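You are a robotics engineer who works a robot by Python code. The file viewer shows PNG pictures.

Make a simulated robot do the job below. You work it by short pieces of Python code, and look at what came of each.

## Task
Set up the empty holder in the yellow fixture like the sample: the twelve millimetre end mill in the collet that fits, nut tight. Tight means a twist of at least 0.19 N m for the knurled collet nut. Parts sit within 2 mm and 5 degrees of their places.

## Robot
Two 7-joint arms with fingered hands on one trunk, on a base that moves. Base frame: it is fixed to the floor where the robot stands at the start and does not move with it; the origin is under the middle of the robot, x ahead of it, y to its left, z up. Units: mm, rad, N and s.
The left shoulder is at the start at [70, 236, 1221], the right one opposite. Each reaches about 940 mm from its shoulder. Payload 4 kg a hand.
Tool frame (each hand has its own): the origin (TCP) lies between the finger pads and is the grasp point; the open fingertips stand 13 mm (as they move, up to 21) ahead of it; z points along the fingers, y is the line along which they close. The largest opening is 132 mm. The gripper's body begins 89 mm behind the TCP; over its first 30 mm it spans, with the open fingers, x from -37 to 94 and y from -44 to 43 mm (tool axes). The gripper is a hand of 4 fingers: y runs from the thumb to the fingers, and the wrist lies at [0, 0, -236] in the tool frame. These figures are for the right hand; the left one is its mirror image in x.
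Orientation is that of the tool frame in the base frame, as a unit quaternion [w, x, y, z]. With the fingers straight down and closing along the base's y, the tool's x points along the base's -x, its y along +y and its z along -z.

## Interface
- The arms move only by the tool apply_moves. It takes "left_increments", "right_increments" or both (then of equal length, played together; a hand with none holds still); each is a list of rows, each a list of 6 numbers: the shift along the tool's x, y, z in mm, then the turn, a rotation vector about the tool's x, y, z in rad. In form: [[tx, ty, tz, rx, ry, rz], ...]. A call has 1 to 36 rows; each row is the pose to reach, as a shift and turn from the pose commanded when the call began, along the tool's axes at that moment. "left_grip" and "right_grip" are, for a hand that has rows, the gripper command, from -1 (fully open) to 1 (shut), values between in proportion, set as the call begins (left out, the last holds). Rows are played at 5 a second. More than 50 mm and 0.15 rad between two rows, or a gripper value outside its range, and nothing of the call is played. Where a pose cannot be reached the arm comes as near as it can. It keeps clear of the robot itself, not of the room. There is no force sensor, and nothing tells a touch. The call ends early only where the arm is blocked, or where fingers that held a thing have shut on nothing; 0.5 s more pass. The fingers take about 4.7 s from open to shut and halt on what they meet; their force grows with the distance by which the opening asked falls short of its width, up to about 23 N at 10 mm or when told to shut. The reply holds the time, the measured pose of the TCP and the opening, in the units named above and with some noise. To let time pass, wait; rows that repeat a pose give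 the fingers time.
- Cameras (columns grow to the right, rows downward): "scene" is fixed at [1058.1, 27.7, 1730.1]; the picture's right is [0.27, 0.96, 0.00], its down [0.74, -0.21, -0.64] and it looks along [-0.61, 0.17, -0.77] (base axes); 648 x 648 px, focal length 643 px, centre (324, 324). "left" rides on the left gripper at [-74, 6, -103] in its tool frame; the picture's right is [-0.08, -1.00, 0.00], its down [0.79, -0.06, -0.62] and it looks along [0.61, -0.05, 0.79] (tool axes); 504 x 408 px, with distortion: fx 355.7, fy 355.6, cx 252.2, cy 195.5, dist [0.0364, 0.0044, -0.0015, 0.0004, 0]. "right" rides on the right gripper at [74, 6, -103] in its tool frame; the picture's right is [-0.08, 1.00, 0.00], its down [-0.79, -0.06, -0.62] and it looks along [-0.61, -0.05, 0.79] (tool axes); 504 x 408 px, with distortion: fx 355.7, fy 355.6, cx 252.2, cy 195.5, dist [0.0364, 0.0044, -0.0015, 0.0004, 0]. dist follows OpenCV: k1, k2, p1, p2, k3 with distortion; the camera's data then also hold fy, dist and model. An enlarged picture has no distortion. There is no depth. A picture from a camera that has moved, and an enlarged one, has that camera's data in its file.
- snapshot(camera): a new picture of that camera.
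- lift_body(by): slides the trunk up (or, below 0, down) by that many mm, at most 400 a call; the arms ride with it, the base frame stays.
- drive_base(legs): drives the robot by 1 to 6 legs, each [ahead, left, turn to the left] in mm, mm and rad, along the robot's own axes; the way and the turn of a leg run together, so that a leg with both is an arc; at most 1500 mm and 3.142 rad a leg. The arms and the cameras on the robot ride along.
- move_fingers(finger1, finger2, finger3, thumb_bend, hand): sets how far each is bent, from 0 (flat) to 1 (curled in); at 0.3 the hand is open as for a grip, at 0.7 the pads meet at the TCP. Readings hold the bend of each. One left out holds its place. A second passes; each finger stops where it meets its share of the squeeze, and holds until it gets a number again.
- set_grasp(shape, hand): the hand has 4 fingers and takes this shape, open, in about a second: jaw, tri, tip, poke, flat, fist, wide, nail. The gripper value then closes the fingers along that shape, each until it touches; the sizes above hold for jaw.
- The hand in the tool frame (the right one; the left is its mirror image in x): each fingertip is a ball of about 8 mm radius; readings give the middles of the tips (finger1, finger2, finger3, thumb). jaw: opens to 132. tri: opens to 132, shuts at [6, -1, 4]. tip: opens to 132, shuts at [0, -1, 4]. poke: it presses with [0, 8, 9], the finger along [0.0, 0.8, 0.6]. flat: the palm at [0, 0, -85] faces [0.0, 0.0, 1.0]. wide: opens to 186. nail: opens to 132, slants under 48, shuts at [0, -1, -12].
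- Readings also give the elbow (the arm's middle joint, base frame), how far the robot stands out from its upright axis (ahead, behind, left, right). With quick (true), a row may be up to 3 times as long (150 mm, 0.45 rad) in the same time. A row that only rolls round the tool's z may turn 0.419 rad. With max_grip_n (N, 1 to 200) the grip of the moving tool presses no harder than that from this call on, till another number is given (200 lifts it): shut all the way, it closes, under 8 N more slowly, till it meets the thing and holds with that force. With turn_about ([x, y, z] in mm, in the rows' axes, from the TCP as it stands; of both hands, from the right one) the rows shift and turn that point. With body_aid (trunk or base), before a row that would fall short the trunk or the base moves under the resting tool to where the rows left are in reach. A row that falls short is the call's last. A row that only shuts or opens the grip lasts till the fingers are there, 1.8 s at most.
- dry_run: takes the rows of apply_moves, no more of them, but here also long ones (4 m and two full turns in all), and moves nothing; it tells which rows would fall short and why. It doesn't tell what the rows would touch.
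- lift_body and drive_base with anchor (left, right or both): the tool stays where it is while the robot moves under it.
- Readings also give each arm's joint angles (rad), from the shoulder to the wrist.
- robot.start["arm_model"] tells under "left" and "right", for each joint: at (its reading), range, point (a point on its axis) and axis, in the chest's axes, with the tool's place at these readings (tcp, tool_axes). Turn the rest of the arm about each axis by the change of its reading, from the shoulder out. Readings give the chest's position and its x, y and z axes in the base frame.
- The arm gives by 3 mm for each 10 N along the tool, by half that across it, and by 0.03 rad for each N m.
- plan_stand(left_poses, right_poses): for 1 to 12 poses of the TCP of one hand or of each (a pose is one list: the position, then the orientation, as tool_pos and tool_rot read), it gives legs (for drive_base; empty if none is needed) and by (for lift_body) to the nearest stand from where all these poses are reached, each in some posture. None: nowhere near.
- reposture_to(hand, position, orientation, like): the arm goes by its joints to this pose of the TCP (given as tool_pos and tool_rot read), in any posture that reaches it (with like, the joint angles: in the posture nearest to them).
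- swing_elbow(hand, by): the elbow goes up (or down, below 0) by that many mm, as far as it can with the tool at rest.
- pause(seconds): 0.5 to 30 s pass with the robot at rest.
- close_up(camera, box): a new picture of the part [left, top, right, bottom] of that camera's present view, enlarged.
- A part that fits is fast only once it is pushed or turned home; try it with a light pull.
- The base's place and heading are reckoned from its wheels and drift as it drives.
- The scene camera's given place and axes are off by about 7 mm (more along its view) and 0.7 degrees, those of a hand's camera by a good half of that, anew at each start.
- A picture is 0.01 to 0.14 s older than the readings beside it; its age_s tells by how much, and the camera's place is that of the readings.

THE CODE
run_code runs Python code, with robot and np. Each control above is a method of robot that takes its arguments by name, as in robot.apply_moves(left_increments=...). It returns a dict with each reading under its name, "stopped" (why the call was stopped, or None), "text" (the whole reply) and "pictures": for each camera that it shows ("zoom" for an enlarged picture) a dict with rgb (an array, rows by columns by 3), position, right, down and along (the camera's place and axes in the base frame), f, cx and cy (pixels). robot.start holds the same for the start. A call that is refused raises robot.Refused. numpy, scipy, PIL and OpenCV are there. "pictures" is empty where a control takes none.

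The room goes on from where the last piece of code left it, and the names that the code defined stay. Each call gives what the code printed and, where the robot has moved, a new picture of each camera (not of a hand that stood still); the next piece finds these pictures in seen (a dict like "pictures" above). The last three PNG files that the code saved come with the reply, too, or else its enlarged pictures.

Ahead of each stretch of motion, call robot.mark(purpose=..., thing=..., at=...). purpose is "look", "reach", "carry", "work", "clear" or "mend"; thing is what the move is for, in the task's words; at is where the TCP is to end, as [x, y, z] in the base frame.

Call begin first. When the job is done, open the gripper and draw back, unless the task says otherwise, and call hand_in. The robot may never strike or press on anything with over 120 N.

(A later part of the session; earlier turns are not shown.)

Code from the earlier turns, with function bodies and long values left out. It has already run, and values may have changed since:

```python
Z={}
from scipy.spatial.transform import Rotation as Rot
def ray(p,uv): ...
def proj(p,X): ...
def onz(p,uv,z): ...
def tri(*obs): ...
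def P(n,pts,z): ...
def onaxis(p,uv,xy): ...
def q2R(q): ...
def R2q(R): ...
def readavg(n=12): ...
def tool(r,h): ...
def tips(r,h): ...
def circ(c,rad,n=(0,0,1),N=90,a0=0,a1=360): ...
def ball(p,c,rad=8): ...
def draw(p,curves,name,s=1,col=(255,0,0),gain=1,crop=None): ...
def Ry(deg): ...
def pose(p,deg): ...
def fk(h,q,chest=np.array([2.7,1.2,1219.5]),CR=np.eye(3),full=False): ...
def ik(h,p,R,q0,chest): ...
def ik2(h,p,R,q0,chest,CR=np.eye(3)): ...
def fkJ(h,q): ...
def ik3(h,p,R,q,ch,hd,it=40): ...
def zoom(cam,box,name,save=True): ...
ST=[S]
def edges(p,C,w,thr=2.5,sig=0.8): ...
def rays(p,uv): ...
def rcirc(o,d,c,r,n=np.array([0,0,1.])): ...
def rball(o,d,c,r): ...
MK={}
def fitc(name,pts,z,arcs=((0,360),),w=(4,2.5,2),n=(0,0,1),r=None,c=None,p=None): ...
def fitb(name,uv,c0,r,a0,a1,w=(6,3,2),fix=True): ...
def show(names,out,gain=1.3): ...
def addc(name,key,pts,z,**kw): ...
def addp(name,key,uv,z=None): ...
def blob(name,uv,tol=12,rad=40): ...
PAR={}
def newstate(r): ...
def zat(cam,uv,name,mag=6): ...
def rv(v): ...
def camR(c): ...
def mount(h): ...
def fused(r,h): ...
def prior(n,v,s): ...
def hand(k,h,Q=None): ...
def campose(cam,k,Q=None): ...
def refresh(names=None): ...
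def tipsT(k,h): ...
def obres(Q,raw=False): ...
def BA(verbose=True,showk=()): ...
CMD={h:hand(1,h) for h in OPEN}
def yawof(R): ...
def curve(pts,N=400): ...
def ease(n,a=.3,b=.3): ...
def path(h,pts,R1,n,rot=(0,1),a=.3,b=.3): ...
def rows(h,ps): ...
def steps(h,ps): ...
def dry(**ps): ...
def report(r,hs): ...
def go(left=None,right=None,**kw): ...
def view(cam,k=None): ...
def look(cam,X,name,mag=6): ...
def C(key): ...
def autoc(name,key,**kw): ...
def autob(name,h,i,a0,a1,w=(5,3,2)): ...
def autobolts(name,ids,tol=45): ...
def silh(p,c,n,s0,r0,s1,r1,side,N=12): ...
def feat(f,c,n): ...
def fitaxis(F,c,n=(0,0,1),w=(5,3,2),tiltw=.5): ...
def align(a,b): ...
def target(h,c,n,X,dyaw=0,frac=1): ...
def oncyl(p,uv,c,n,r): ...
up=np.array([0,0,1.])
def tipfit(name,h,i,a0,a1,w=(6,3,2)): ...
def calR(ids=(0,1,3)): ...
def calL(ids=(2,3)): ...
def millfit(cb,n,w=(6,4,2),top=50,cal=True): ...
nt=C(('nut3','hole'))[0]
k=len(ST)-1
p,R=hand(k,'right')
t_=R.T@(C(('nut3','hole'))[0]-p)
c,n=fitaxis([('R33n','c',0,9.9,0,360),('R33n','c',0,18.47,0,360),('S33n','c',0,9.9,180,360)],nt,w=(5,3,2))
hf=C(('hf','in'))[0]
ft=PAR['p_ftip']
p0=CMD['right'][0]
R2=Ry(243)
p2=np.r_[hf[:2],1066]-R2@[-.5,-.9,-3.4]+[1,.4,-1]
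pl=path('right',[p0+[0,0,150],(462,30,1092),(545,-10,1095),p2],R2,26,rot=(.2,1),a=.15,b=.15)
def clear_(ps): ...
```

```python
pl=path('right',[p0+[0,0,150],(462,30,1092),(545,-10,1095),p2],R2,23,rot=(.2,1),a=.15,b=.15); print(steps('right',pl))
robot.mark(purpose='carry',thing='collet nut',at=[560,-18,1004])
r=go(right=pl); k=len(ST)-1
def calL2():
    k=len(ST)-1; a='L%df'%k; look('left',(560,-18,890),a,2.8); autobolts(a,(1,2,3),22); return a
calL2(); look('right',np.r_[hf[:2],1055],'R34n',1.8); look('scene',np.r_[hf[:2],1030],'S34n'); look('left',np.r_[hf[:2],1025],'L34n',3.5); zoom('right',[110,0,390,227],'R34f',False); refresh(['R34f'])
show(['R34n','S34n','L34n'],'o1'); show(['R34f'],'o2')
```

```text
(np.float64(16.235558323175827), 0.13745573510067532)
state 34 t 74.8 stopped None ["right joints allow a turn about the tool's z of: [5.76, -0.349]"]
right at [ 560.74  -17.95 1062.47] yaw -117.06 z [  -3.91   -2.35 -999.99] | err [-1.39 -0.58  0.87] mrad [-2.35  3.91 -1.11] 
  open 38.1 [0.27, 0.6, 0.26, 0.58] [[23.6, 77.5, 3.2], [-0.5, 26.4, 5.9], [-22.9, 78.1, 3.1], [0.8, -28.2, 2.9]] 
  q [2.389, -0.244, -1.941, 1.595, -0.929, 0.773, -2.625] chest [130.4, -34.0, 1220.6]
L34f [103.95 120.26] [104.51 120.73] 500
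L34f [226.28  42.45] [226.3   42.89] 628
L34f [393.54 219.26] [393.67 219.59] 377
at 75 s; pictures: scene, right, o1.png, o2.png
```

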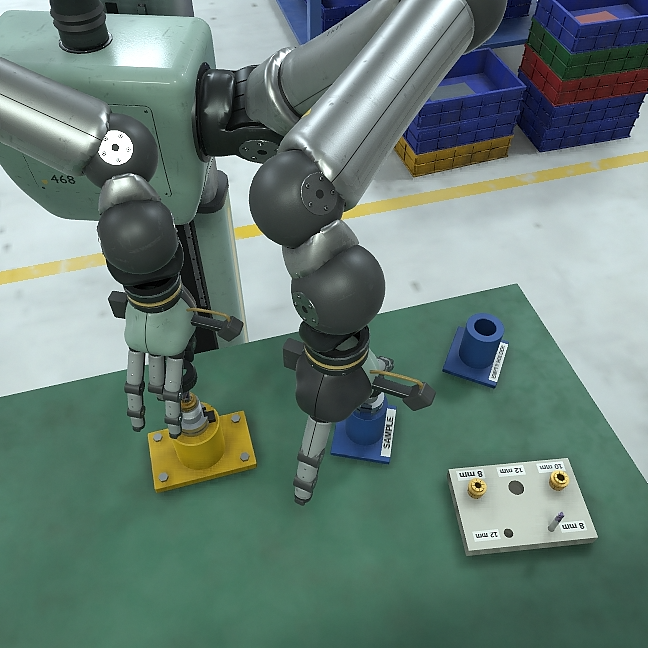

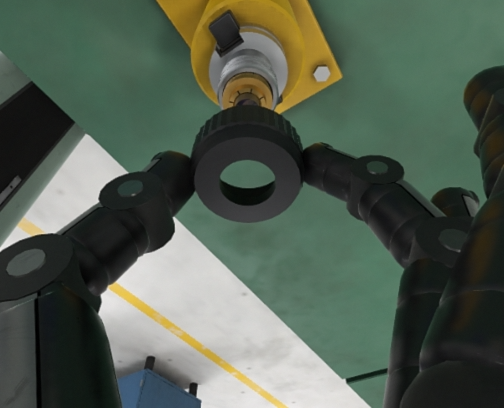

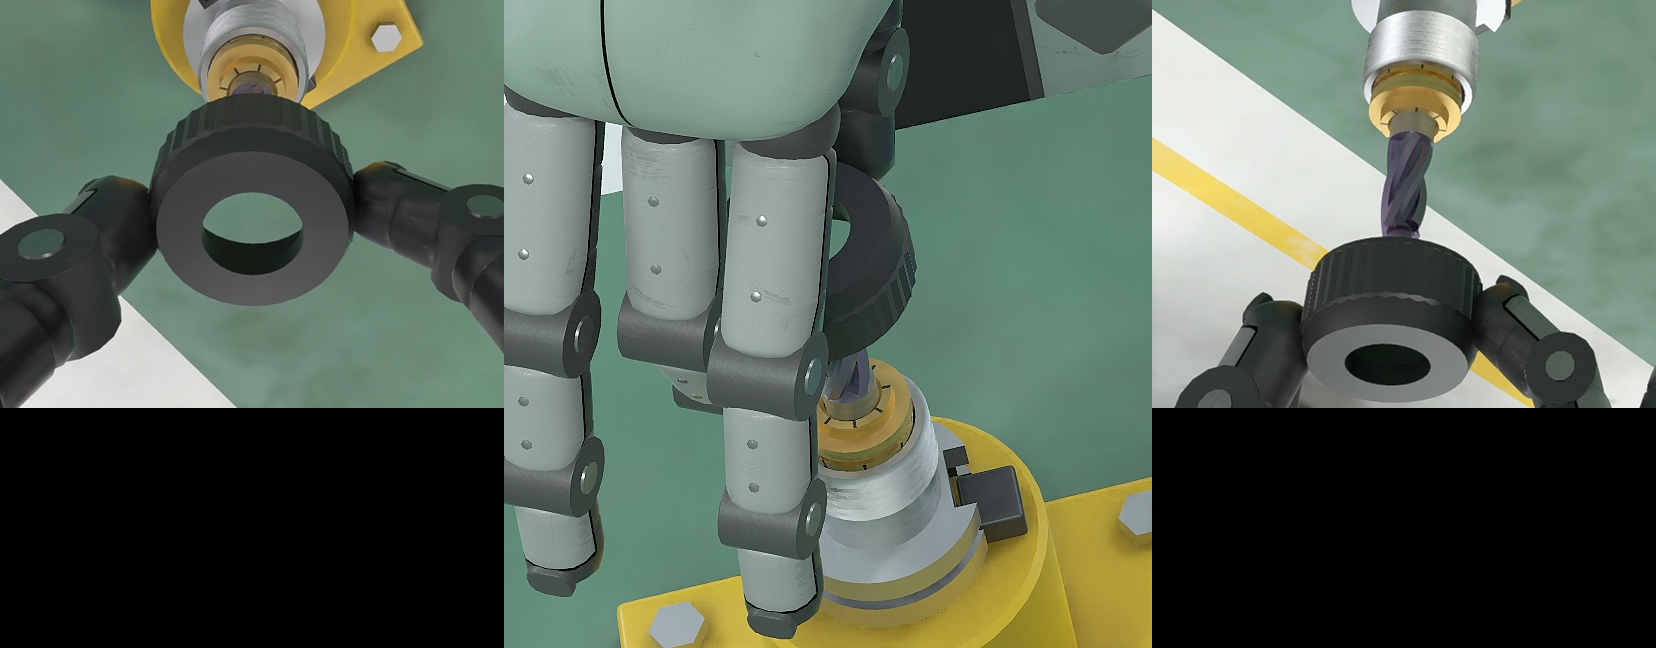

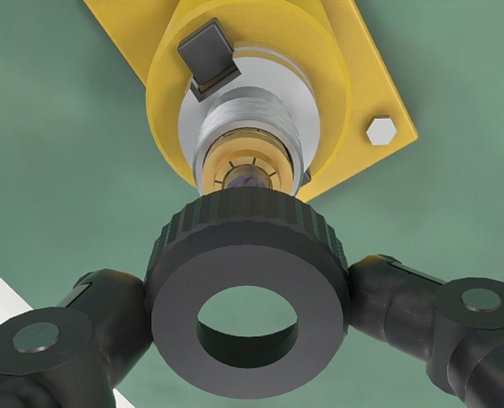

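```python
def calR2():
    k=len(ST)-1; a='R%df'%k; zoom('right',[110,0,390,227],a,False); refresh([a]); MK.pop(a,None); autobolts(a,(3,),25); autoc(a,('hf','flange'),arcs=((0,65),(115,140)),w=(5,3,2)); return a
def nutfit(c0,w=(8,5,3,2),extra=()):
    k=len(ST)-1; Rn,Sn,L=['%s%dn'%(a,k) for a in 'RSL']
    look('right',c0-[0,0,8],Rn,2); look('scene',c0-[0,0,15],Sn); look('left',c0-[0,0,18],L,4.5)
    F=[(Rn,'c',0,9.9,0,360),(Rn,'c',0,18.47,0,360),(L,'c',0,9.9,0,360),(L,'c',0,18.47,0,360)]+[(Sn,)+tuple(e) for e in extra]
    c,n=fitaxis(F,c0,w=w); p,R=hand(k,'right'); print('vs holder',c-C(('hf','in'))[0],'in tool',R.T@(c-p),np.degrees(R.T@n)[:2]); show([Rn,Sn,L],'o1',1.3); return c,n
a=calR2(); look('left',hf-[0,0,20],'L34h',4); autoc('L34h',('hf','flange'),arcs=((-30,65),),w=(4,2)); BA(False,('hf',))
c,n=nutfit(np.r_[hf[:2],1066],extra=[('c',0,9.9,60,140)]); show([a,'L34h'],'o2')
```

```text
R34f [382.5 130.1] [381.56 131.49] 543
R34f c [559.47 -18.2 ] z 958.6 r 23.04 n 18 / 18 rms 0.07
L34h c [560.25 -17.96] z 958.6 r 23.12 n 19 / 19 rms 0.07
chi2 245.9
ax_hf [560.06 -17.84] +- [0.11 0.11]
c_hf_in [990.63  13.12] +- [0.21 0.05]
c_hf_flange [958.54  23.05] +- [0.19 0.05]
bad []
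axis at [ 560.83  -17.61 1066.16] tilt deg [0.18 0.31] med res 0.07 inl 0.97
vs holder [ 0.76  0.24 75.54] in tool [-0.16 -0.4  -3.8 ] [ 0.15 -0.1 ]
at 75 s; pictures: o1.png, o2.png
```

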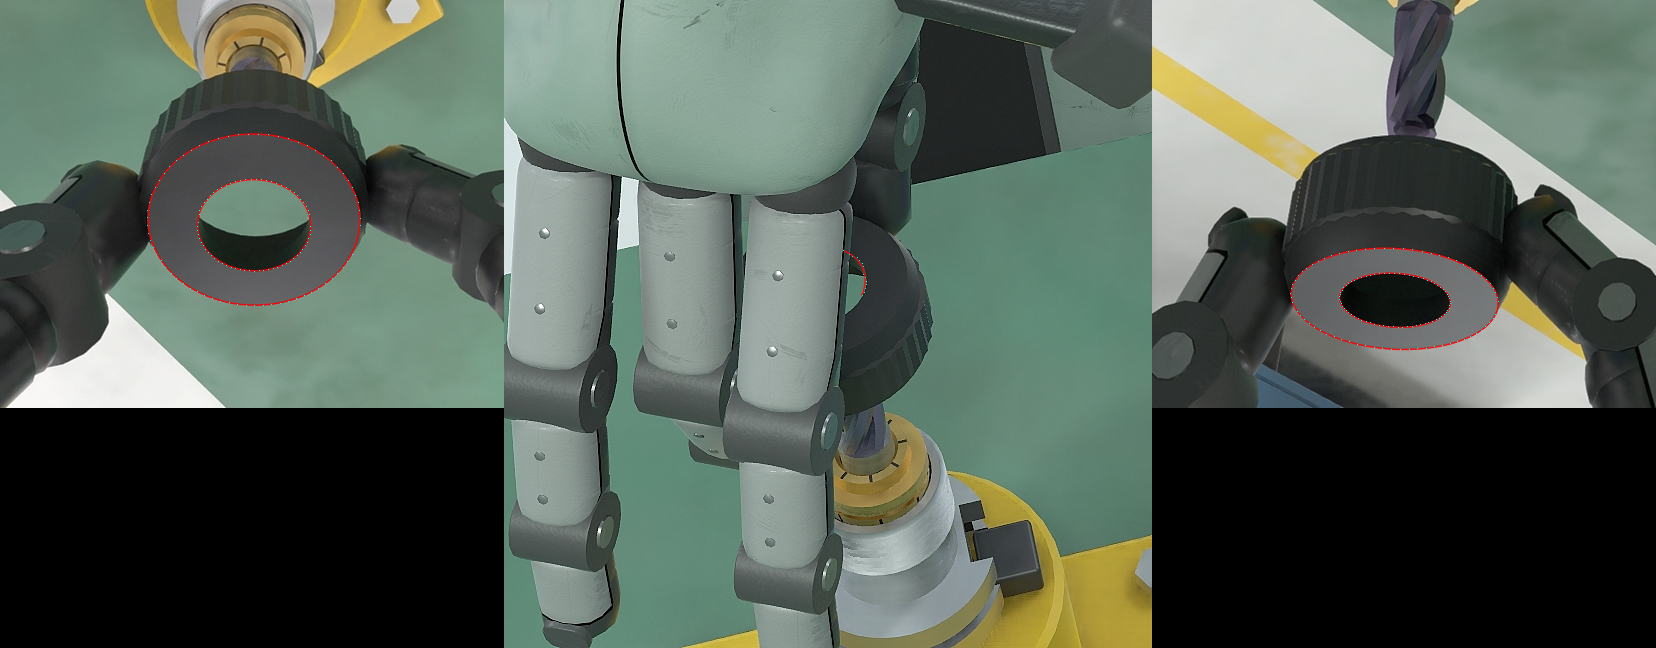

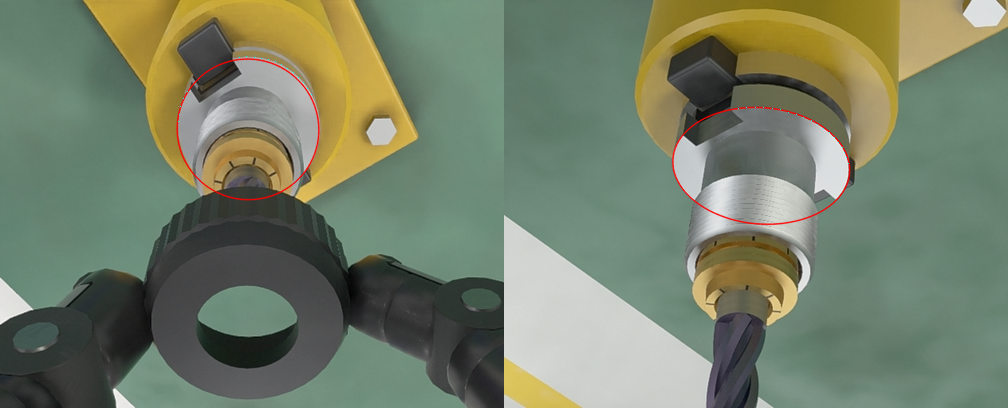

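```python
hf=C(('hf','in'))[0]; p2,R2=target('right',c,n,hf+[0,0,23])
r=go(right=path('right',[p2+[0,0,30],p2],R2,6,b=.5,rot=(0,.5))); calL2(); a=calR2(); BA(False,('hf',))
c,n=nutfit(hf+[0,0,23],extra=[('c',0,9.9,60,140)]); show([a],'o2')
```

```text
state 35 t 76.2 stopped None ["right joints allow a turn about the tool's z of: [5.76, -0.349]"]
right at [ 560.85  -16.95 1010.79] yaw -117.07 z [  -2.77    5.99 -999.98] | err [-0.52  0.63  1.72] mrad [ 0.57  5.98 -1.16] 
  open 38.1 [0.27, 0.6, 0.26, 0.58] [[23.6, 77.5, 3.2], [-0.5, 26.4, 5.9], [-22.9, 78.1, 3.1], [0.8, -28.2, 2.9]] 
  q [2.297, -0.262, -1.979, 1.634, -0.887, 0.654, -2.587] chest [130.4, -34.1, 1220.6]
L35f [103.43 120.64] [104.57 121.05] 500
L35f [225.77  42.82] [226.44  43.25] 623
L35f [393.14 219.68] [393.79 219.83] 382
R35f [403.82 181.67] [403.31 180.55] 688
R35f c [560.07 -17.53] z 958.5 r 23.10 n 18 / 18 rms 0.04
chi2 248.0
ax_hf [560.07 -17.83] +- [0.11 0.11]
c_hf_in [990.62  13.12] +- [0.21 0.05]
c_hf_flange [958.54  23.05] +- [0.19 0.05]
bad []
axis at [ 560.43  -17.28 1014.61] tilt deg [ 0.11 -0.09] med res 0.07 inl 0.94
vs holder [ 0.37  0.55 23.99] in tool [-0.2  -0.37 -3.74] [ 0.19 -0.15]
at 76 s; pictures: scene, right, o1.png, o2.png
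```

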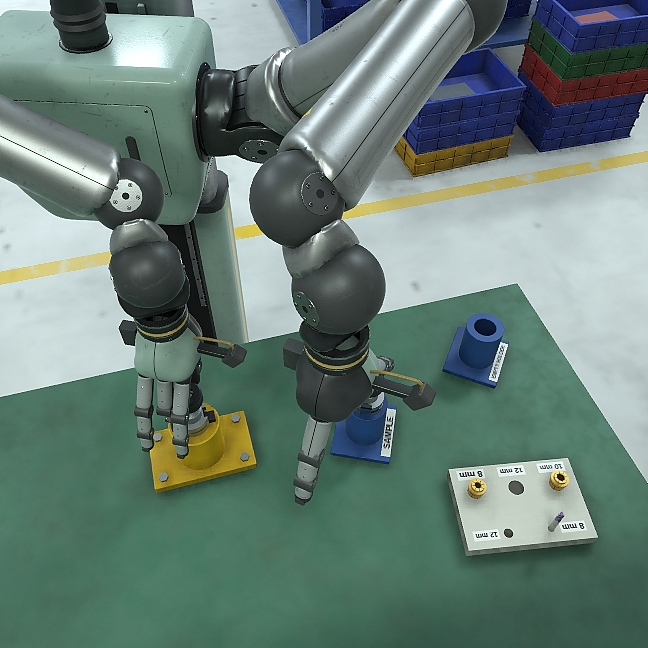

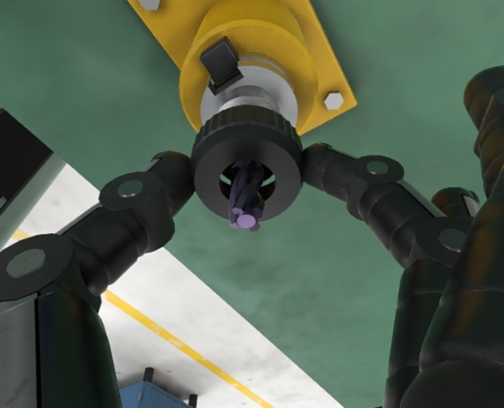

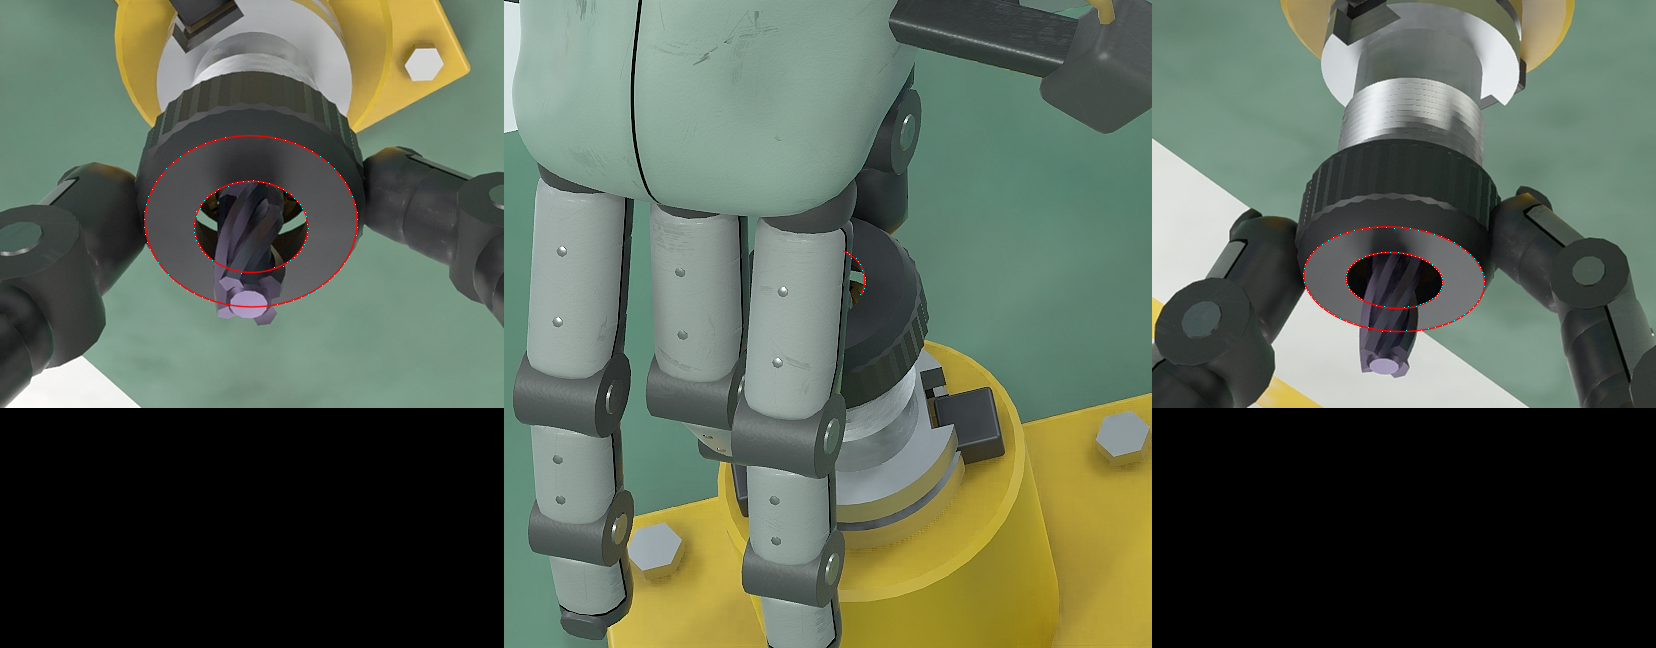

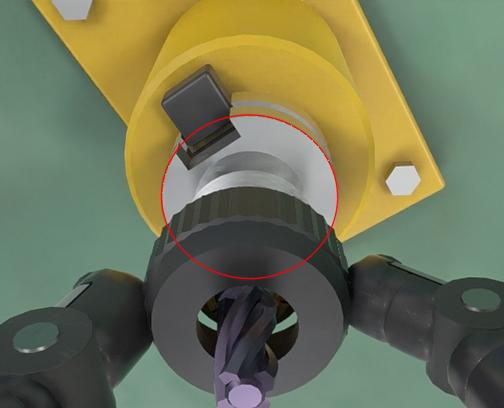

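```python
hf=C(('hf','in'))[0]; p2,R2=target('right',c,up,hf+[0,0,16.0]); zoff=p2[2]-16.0
r=go(right=[(p2+[0,0,d],R2) for d in(6,3.5,1.5,0)]); calL2(); a=calR2(); BA(False)
c,n=nutfit(hf+[0,0,16.5],extra=[('c',0,9.9,60,140)],w=(12,8,5,3,2))
```

```text
state 36 t 77.2 stopped None ["right joints allow a turn about the tool's z of: [5.76, -0.349]"]
right at [ 560.6   -18.55 1001.58] yaw -117.16 z [  -1.79    5.43 -999.98] | err [-0.4  -0.41  0.5 ] mrad [ 0.    5.   -2.74] 
  open 38.1 [0.27, 0.6, 0.26, 0.58] [[23.6, 77.5, 3.2], [-0.5, 26.4, 5.9], [-22.9, 78.1, 3.1], [0.8, -28.2, 2.9]] 
  q [2.283, -0.264, -1.988, 1.639, -0.881, 0.639, -2.583] chest [130.4, -34.0, 1220.6]
L36f [103.29 120.38] [104.27 120.79] 499
L36f [225.72  42.5 ] [226.04  42.99] 623
L36f [393.2  219.45] [393.47 219.51] 373
R36f [406.64 187.42] [407.66 185.93] 729
R36f c [560.79 -17.69] z 958.5 r 22.87 n 18 / 18 rms 0.04
chi2 253.0
bad []
axis at [ 560.18  -17.78 1006.8 ] tilt deg [-0.16 -0.18] med res 0.08 inl 0.95
vs holder [ 0.09  0.06 16.19] in tool [ 0.63 -0.25 -4.89] [-0.03 -0.29]
at 77 s; pictures: scene, right, o1.png
```

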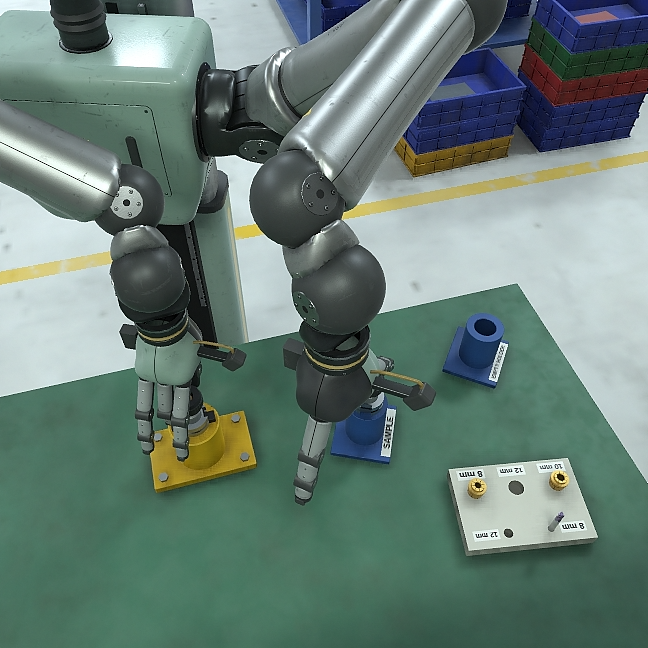

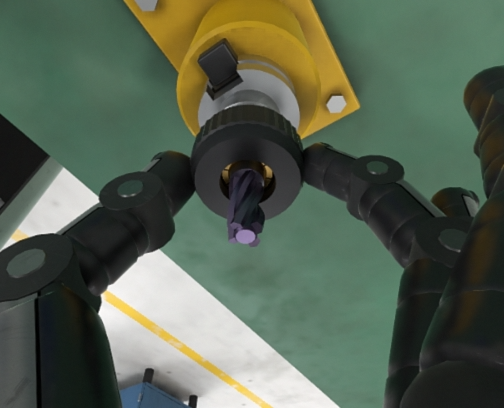

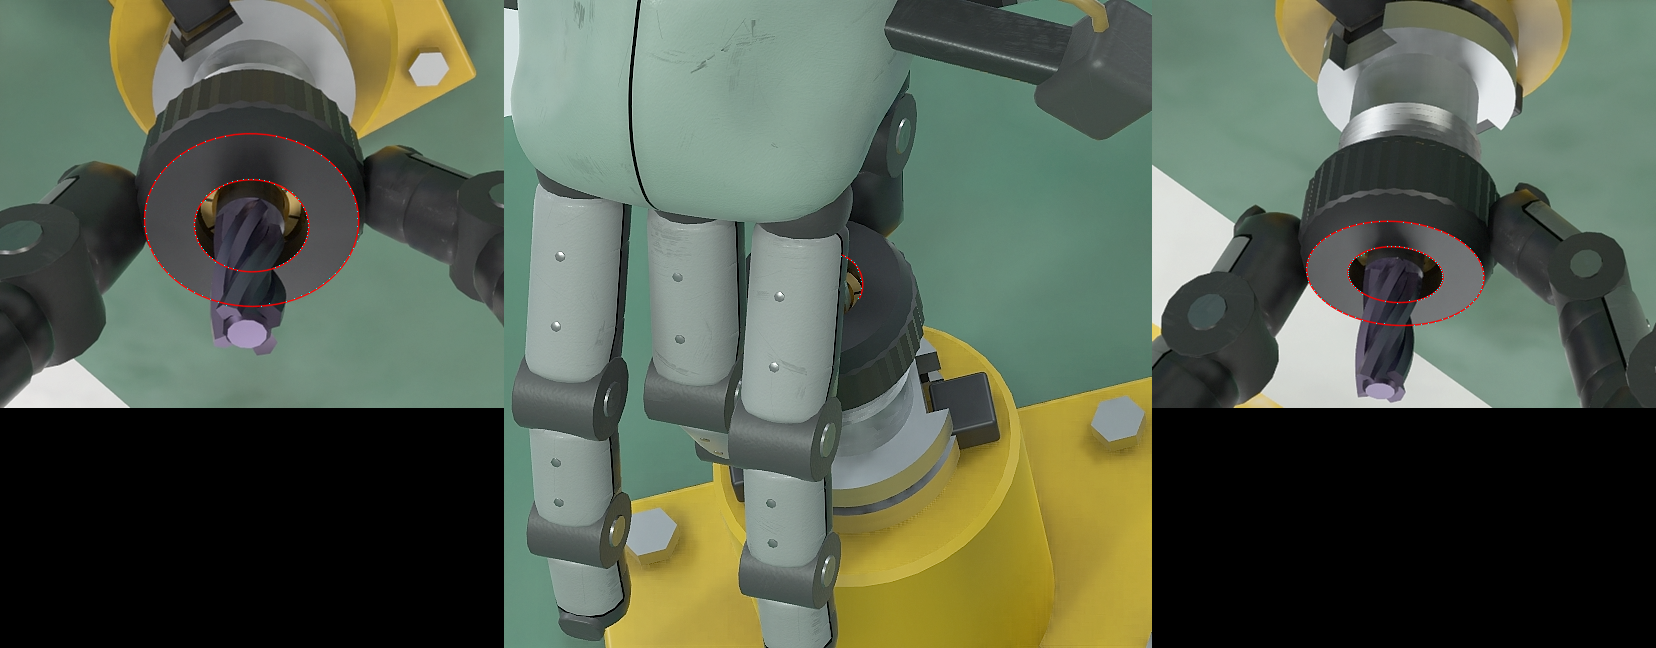

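```python
def inhand(name):
    p=Z[name]; hp,R=hand(p['k'],'right'); c,n=fitaxis([(name,'c',0,18.47,0,360),(name,'c',0,9.9,0,360)],hp+R@[-.2,-.4,-3.8],w=(6,3,2)); print(name,'in tool',R.T@(c-hp),'px',proj(p,c))
p2=CMD['right'][0]-[0,0,3.5]
r=go(right=[(p2+[0,0,d],R2) for d in(2.3,1.1,0)]); calL2(); a=calR2(); BA(False)
c,n=nutfit(hf+[0,0,14],extra=[('c',0,9.9,60,140)],w=(12,8,5,3,2))
for q in('R35f','R36f','R37f'): inhand(q)
```

```text
state 37 t 77.9 stopped None ["right joints allow a turn about the tool's z of: [5.76, -0.349]"]
right at [ 560.42  -18.15 1002.16] yaw -117.09 z [   0.16    7.34 -999.97] | err [-0.58 -0.01  4.58] mrad [ 1.91  3.05 -1.47] 
  open 37.9 [0.27, 0.6, 0.26, 0.58] [[23.6, 77.5, 3.2], [-0.5, 26.4, 5.9], [-22.9, 78.1, 3.1], [0.8, -28.2, 2.9]] 
  q [2.281, -0.265, -1.99, 1.637, -0.88, 0.635, -2.583] chest [130.7, -33.3, 1221.0]
L37f [103.39 120.34] [104.29 120.86] 502
L37f [225.93  42.31] [226.26  42.92] 631
L37f [393.49 219.47] [393.56 219.77] 380
R37f [406.84 188.35] [407.64 187.85] 734
R37f c [560.11 -17.97] z 958.5 r 23.08 n 18 / 18 rms 0.06
chi2 256.3
bad []
axis at [ 559.76  -18.29 1006.3 ] tilt deg [0.16 0.04] med res 0.08 inl 0.88
vs holder [-0.34 -0.44 15.68] in tool [-0.43 -0.46 -4.22] [ 0.47 -0.07]
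axis at [ 560.67  -16.98 1015.25] tilt deg [ 0.   -0.37] med res 0.04 inl 0.93
R35f in tool [ 0.21 -0.37 -4.41] px [[247.44 329.35]]
axis at [ 560.   -18.  1006.3] tilt deg [-0.19 -0.14] med res 0.04 inl 0.96
R36f in tool [ 0.37 -0.31 -4.37] px [[247.65 328.56]]
axis at [ 560.17  -17.84 1007.26] tilt deg [-0.02 -0.04] med res 0.04 inl 0.94
R37f in tool [ 0.17 -0.3  -5.18] px [[247.76 331.9 ]]
at 78 s; pictures: scene, o1.png
```

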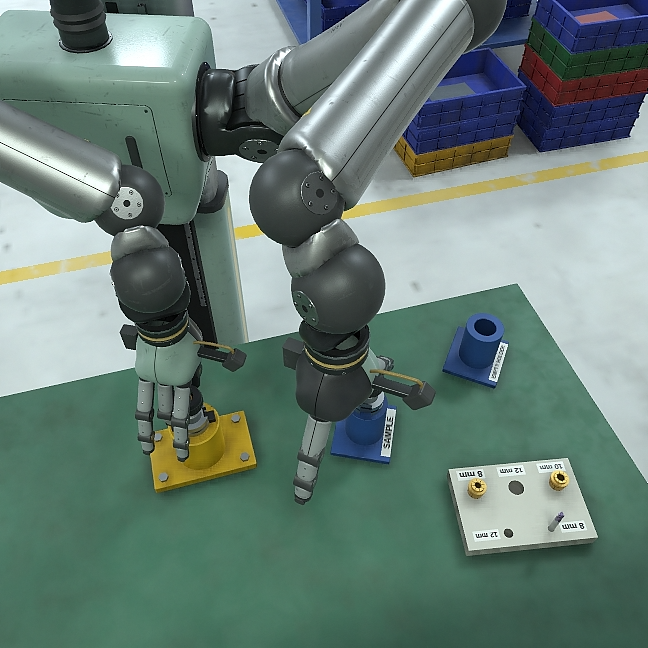

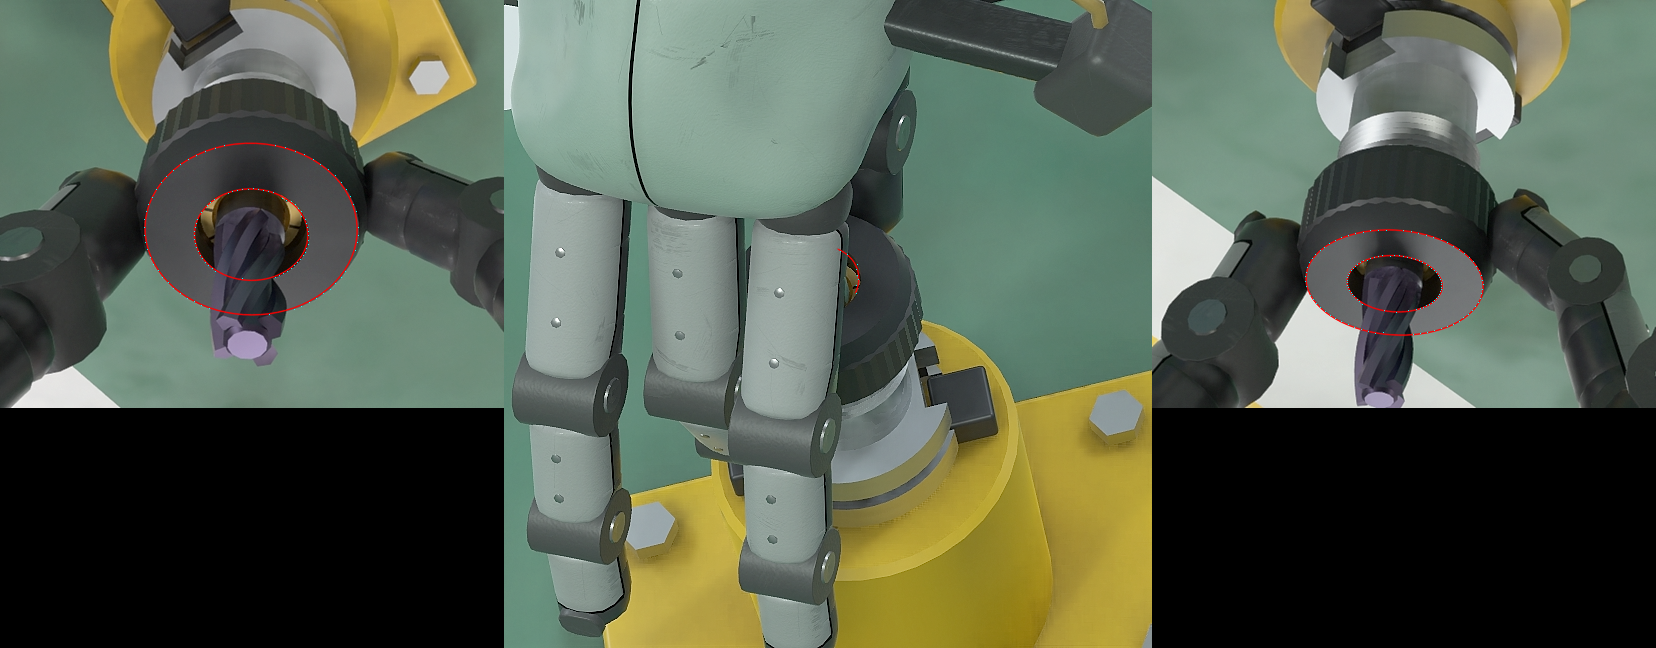

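```python
cT=np.array([-.1,-.35,0]); A=CMD['right'][0]+CMD['right'][1]@cT; TILT=rv([-.0005,-.004,0]); YAW=243.0
def spin(dth,dz=0,vmax=.36,ramp=(.12,.25)):
    "rows for a roll of dth rad about the tool's z (clockwise from above if > 0), sinking by dz"
    a=abs(dth); rp=[v for v in ramp if v<vmax]
    while rp and 2*sum(rp)>a*.8: rp=rp[:-1]
    m=int(np.ceil((a-2*sum(rp))/vmax)); s=np.cumsum(rp+[(a-2*sum(rp))/m]*m+rp[::-1]); out=[]
    for u in s:
        R=TILT@Ry(YAW-np.degrees(np.sign(dth)*u)); out.append((A-[0,0,dz*u/a]-R@cT,R))
    return out
def dospin(dth,dz=0,vmax=.36,**kw):
    global YAW,A
    r=go(right=spin(dth,dz,vmax),**kw); YAW-=np.degrees(dth); A=A-[0,0,dz]; return r
robot.mark(purpose='work',thing='collet nut',at=[560,-18,998])
r=dospin(5.45)
k=len(ST)-1; calL2(); BA(False); c,n=nutfit(hf+[0,0,14.5],extra=[('c',0,9.9,-120,120)],w=(10,8,5,3,2))
```

```text
state 38 t 81.8 stopped None ["right joints allow a turn about the tool's z of: [0.349, -2.094]"]
right at [ 559.57  -18.01 1000.4 ] yaw -69.12 z [   6.75   -2.8  -999.97] | err [-1.37 -0.16  2.82] mrad [-2.32 -2.74  2.56] 
  open 38.4 [0.27, 0.59, 0.26, 0.58] [[23.6, 77.5, 3.2], [-0.5, 26.4, 5.9], [-22.9, 78.1, 3.1], [0.3, -26.9, 3.4]] 
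  q [2.049, -0.223, -1.761, 1.569, -1.267, 0.457, 2.695] chest [130.2, -34.1, 1221.9]
L38f [103.7  120.41] [104.34 120.76] 509
L38f [225.95  42.6 ] [226.14  42.93] 625
L38f [393.29 219.3 ] [393.36 219.36] 378
chi2 256.8
bad []
axis at [ 559.79  -18.3  1005.  ] tilt deg [-0.13  0.53] med res 0.07 inl 0.87
vs holder [-0.3  -0.45 14.38] in tool [-0.38  0.13 -4.59] [0.25 0.38]
at 82 s; pictures: scene, right, o1.png
```

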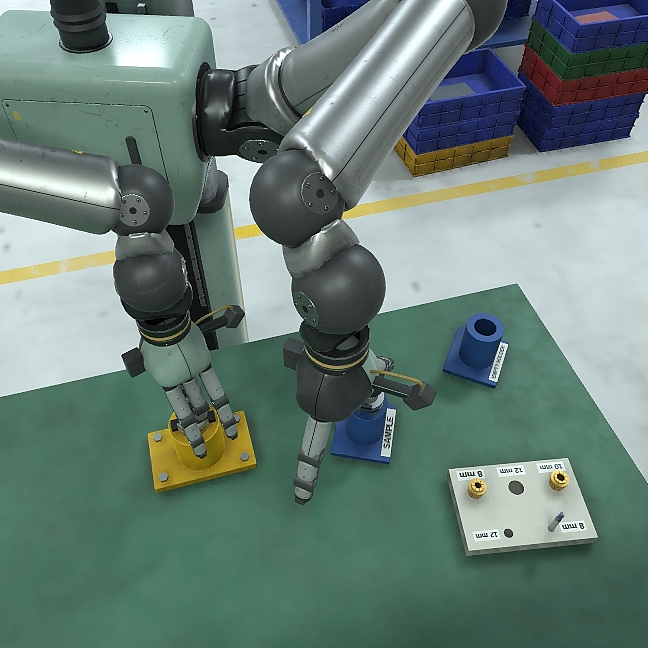

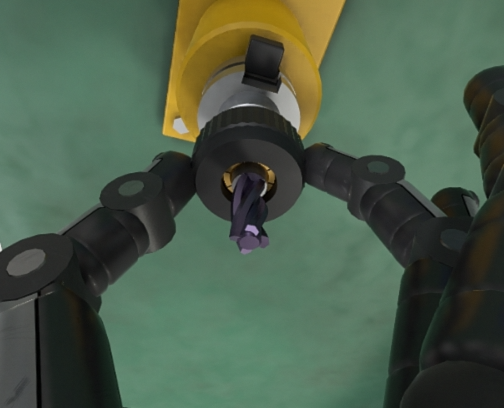

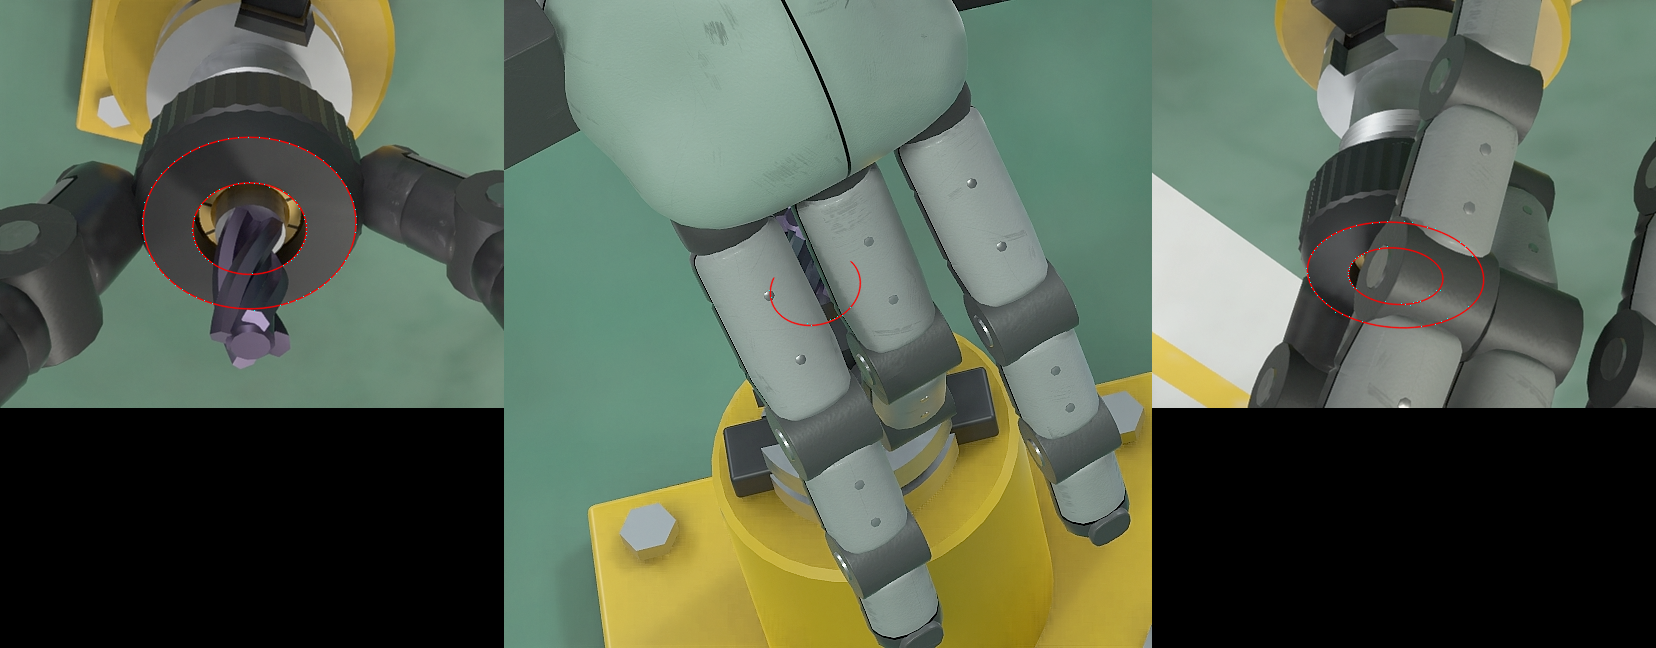

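```python
d=robot.dry_run(right_increments=rows('right',spin(-5.45,0,.41)))['text']; print(d)
if d.startswith('every row'):
    r=go(right=[CMD['right']],right_grip=0.2)
    r=dospin(-5.45,0,.41)
    calL2(); a=calR2(); BA(False); c,n=nutfit(hf+[0,0,14.5],extra=[('c',0,9.9,60,140)],w=(10,8,5,3,2))
```

```text
right hand would fall short: row 10, 11, 12, 13, 14, 15, 16 (row 10: joint 5, 7 at its end (1 is at the shoulder); short by 1.0 mm and 2.391 rad; another posture of the arm reaches the last pose; with body_aid the robot looks for a place from which the rows are in reach)
right fingertips at the last pose, as now bent (base frame): [[640.0, -34.0, 996.0], [583.0, -30.0, 994.0], [619.0, -75.0, 996.0], [536.0, -6.0, 996.0]]
at 82 s; pictures: scene
```

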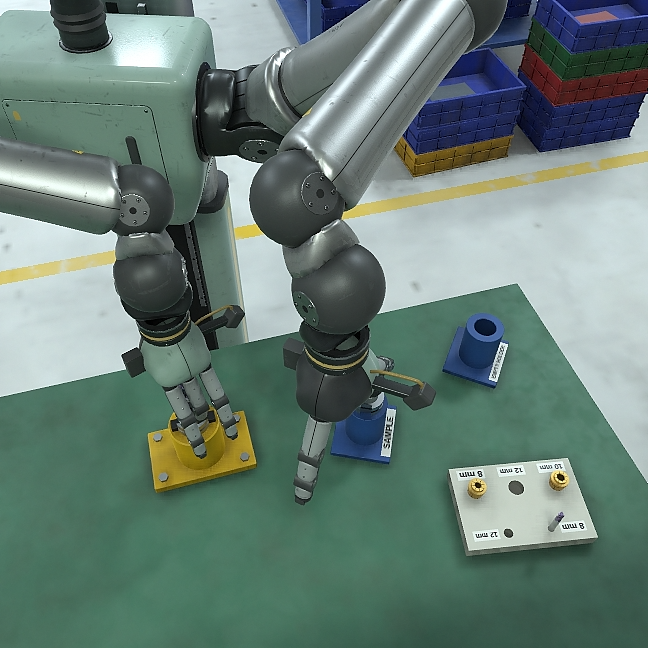

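```python
def rows_u(h,ps):
    out=np.array(rows(h,ps)); prev=np.zeros(3)
    for o in out:
        w=o[3:].copy(); a=np.linalg.norm(w)
        if a>1e-6:
            alt=w*(1-2*np.pi/a)
            if np.linalg.norm(alt-prev)<np.linalg.norm(w-prev): o[3:]=alt
        prev=o[3:].copy()
    return out.tolist()
ru=rows_u('right',spin(-5.45,0,.41)); print(np.array(ru)[:,5]); print(robot.dry_run(right_increments=ru)['text'])
```

```text
[-0.12 -0.37 -0.76 -1.16 -1.55 -1.94 -2.33 -2.73 -3.12 -3.51 -3.9  -4.29 -4.69 -5.08 -5.33 -5.45]
every row is in reach
right fingertips at the last pose, as now bent (base frame): [[640.0, -34.0, 996.0], [583.0, -30.0, 994.0], [619.0, -75.0, 996.0], [536.0, -6.0, 996.0]]
at 82 s; pictures: scene
```

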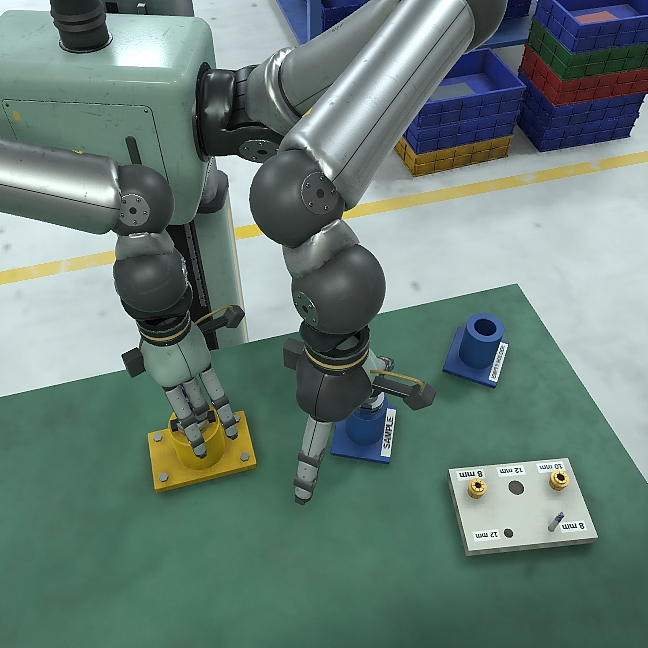

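```python
rows_w=rows
def rows(h,ps):
    p0,R=CMD[h]; out=np.array([np.r_[R.T@(p-p0),Rot.from_matrix(R.T@Q).as_rotvec()] for p,Q in ps]); prev=np.zeros(3)
    for o in out:
        w=o[3:].copy(); a=np.linalg.norm(w)
        if a>1e-6:
            alt=w*(1-2*np.pi/a)
            if np.linalg.norm(alt-prev)<np.linalg.norm(w-prev): o[3:]=alt
        prev=o[3:].copy()
    return out.tolist()
r=go(right=[CMD['right']],right_grip=0.2)
r=dospin(-5.45,0,.41)
calL2(); a=calR2(); BA(False); c,n=nutfit(hf+[0,0,14.5],extra=[('c',0,9.9,60,140)],w=(10,8,5,3,2))
```

```text
state 39 t 83.5 stopped None ["right joints allow a turn about the tool's z of: [0.349, -2.094]"]
right at [559.27 -19.35 998.64] yaw -69.07 z [   2.97   -5.28 -999.98] | err [-1.67 -1.49  1.06] mrad [-4.79  1.04  3.39] 
  open 53.3 [0.03, 0.54, 0.03, 0.54] [[22.9, 99.6, -8.1], [-0.1, 33.8, 4.9], [-22.8, 99.9, -9.9], [0.2, -36.1, 4.7]] 
  q [2.047, -0.225, -1.763, 1.571, -1.267, 0.456, 2.697] chest [130.3, -34.3, 1221.8]
state 40 t 87.2 stopped None ["right joints allow a turn about the tool's z of: [5.76, 0.0]"]
right at [560.53 -17.71 999.47] yaw -116.63 z [   -1.6    -1.7 -1000. ] | err [-0.48  0.43  1.89] mrad [-1.2   5.6   6.46] 
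  open 53.4 [0.01, 0.54, 0.03, 0.54] [[22.8, 101.2, -12.2], [-0.1, 33.8, 4.9], [-22.8, 99.9, -9.9], [0.2, -36.1, 4.7]] 
  q [2.323, -0.288, -2.033, 1.646, -0.803, 0.661, -2.552] chest [131.4, -35.2, 1220.8]
L40f [103.62 120.42] [104.16 120.7 ] 501
L40f [225.98  42.53] [226.    42.75] 628
L40f [393.45 219.37] [393.35 219.39] 377
R40f [406.63 190.19] [407.14 188.44] 754
R40f c [560.47 -17.4 ] z 958.5 r 23.14 n 18 / 18 rms 0.03
chi2 260.1
bad []
axis at [ 559.79  -18.31 1004.9 ] tilt deg [0.19 0.07] med res 0.08 inl 0.81
vs holder [-0.31 -0.47 14.29] in tool [-0.29 -0.28 -5.35] [0.   0.09]
at 87 s; pictures: scene, right, o1.png
```

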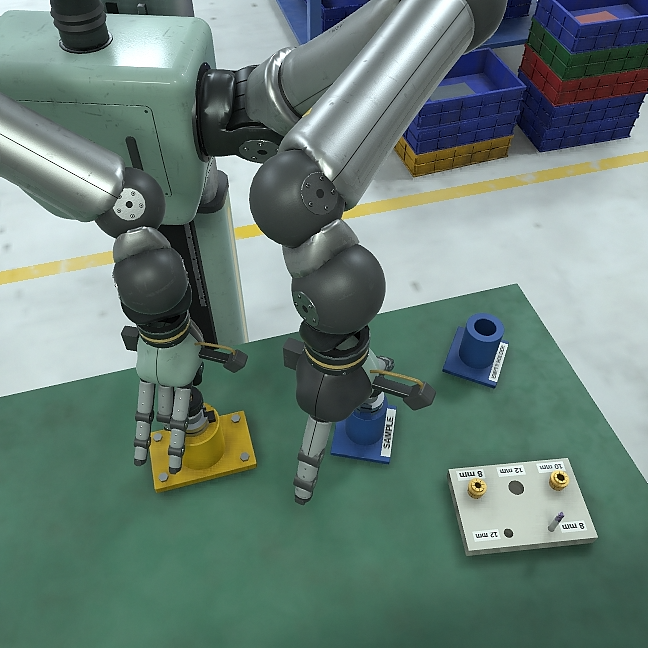

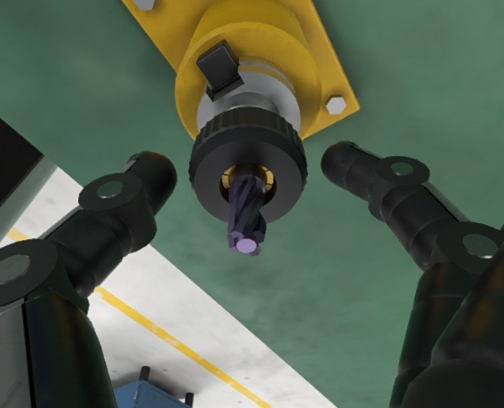

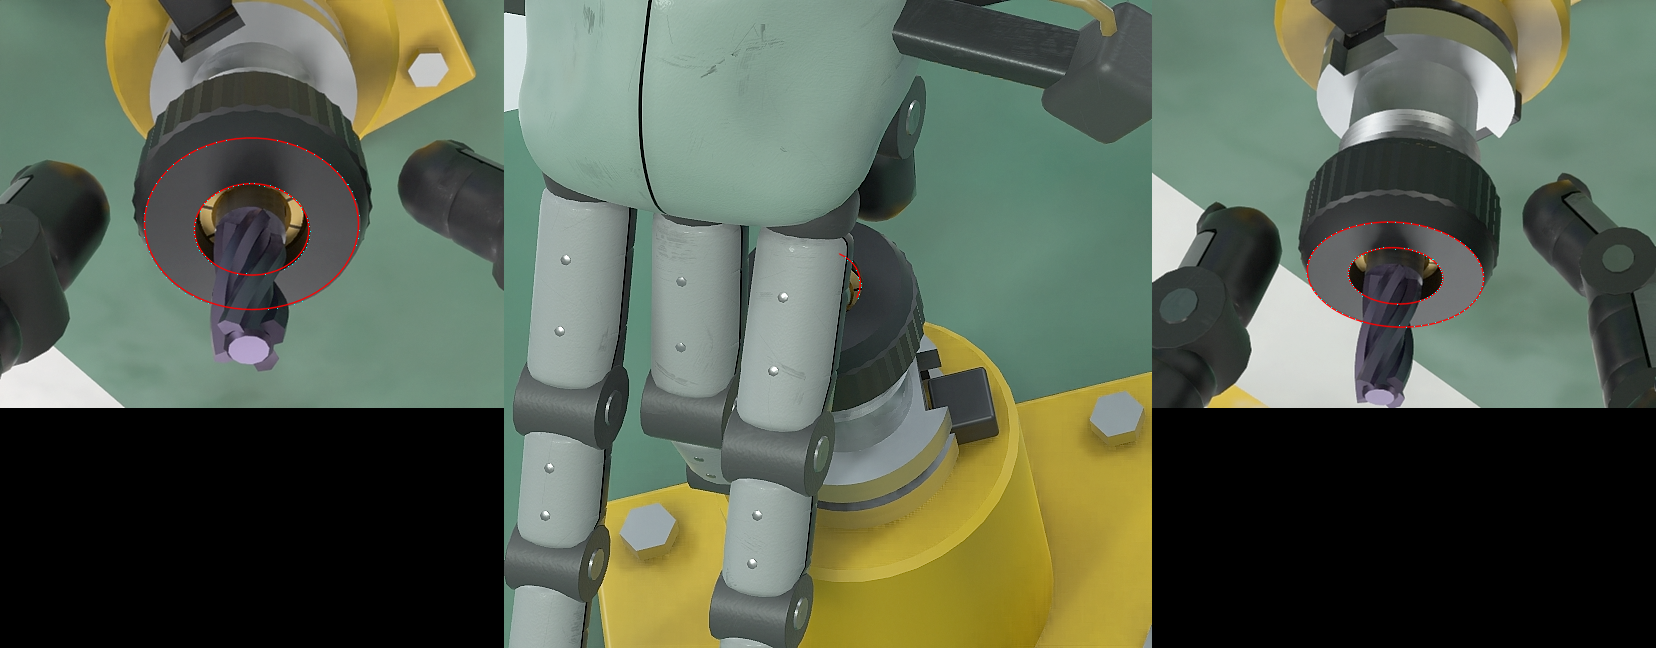

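```python
def knurl(tag):
    k=len(ST)-1; a='R%dk'%k; zoom('right',[164,85,332,221],a,False); refresh([a]); return a
r=go(right=[CMD['right']],right_grip=1,max_grip_n=12); k0=knurl('a')
r=dospin(5.45,1.5,.40); k1=knurl('b')
calL2(); BA(False); c,n=nutfit(hf+[0,0,13],w=(10,8,5,3,2)); show([k0,k1],'o2',1.8)
```

```text
state 41 t 89.5 stopped None ["right joints allow a turn about the tool's z of: [5.76, 0.0]"]
right at [559.96 -18.06 998.13] yaw -116.79 z [   -0.68    -2.47 -1000.  ] | err [-1.04  0.08  0.55] mrad [-1.97  4.68  3.69] 
  open 35.4 [0.21, 0.59, 0.19, 0.59] [[23.1, 84.3, 2.1], [-0.1, 25.6, 4.4], [-23.5, 84.3, 1.1], [0.2, -27.1, 4.1]] 
  q [2.323, -0.288, -2.033, 1.648, -0.803, 0.66, -2.55] chest [131.6, -35.2, 1220.8]
state 42 t 93.1 stopped None ["right joints allow a turn about the tool's z of: [0.349, -2.269]"]
right at [559.79 -18.05 997.05] yaw -69.41 z [   -0.16    -3.01 -1000.  ] | err [-1.15 -0.2   0.97] mrad [-2.51  4.15 -2.51] 
  open 35.1 [0.26, 0.59, 0.25, 0.59] [[22.4, 79.2, 2.7], [-0.1, 25.6, 4.4], [-23.5, 78.4, 4.2], [-0.5, -26.9, 4.3]] 
  q [2.03, -0.225, -1.754, 1.559, -1.286, 0.449, 2.686] chest [130.5, -34.4, 1221.9]
L42f [103.58 120.31] [104.48 120.38] 508
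L42f [225.91  42.42] [226.41  42.49] 619
L42f [393.45 219.26] [393.7  219.11] 380
chi2 260.7
bad []
axis at [ 559.67  -17.98 1003.51] tilt deg [0.08 0.8 ] med res 0.09 inl 0.82
vs holder [-0.43 -0.14 12.89] in tool [ 0.08 -0.09 -6.46] [0.56 0.29]
at 93 s; pictures: scene, right, o1.png, o2.png
```

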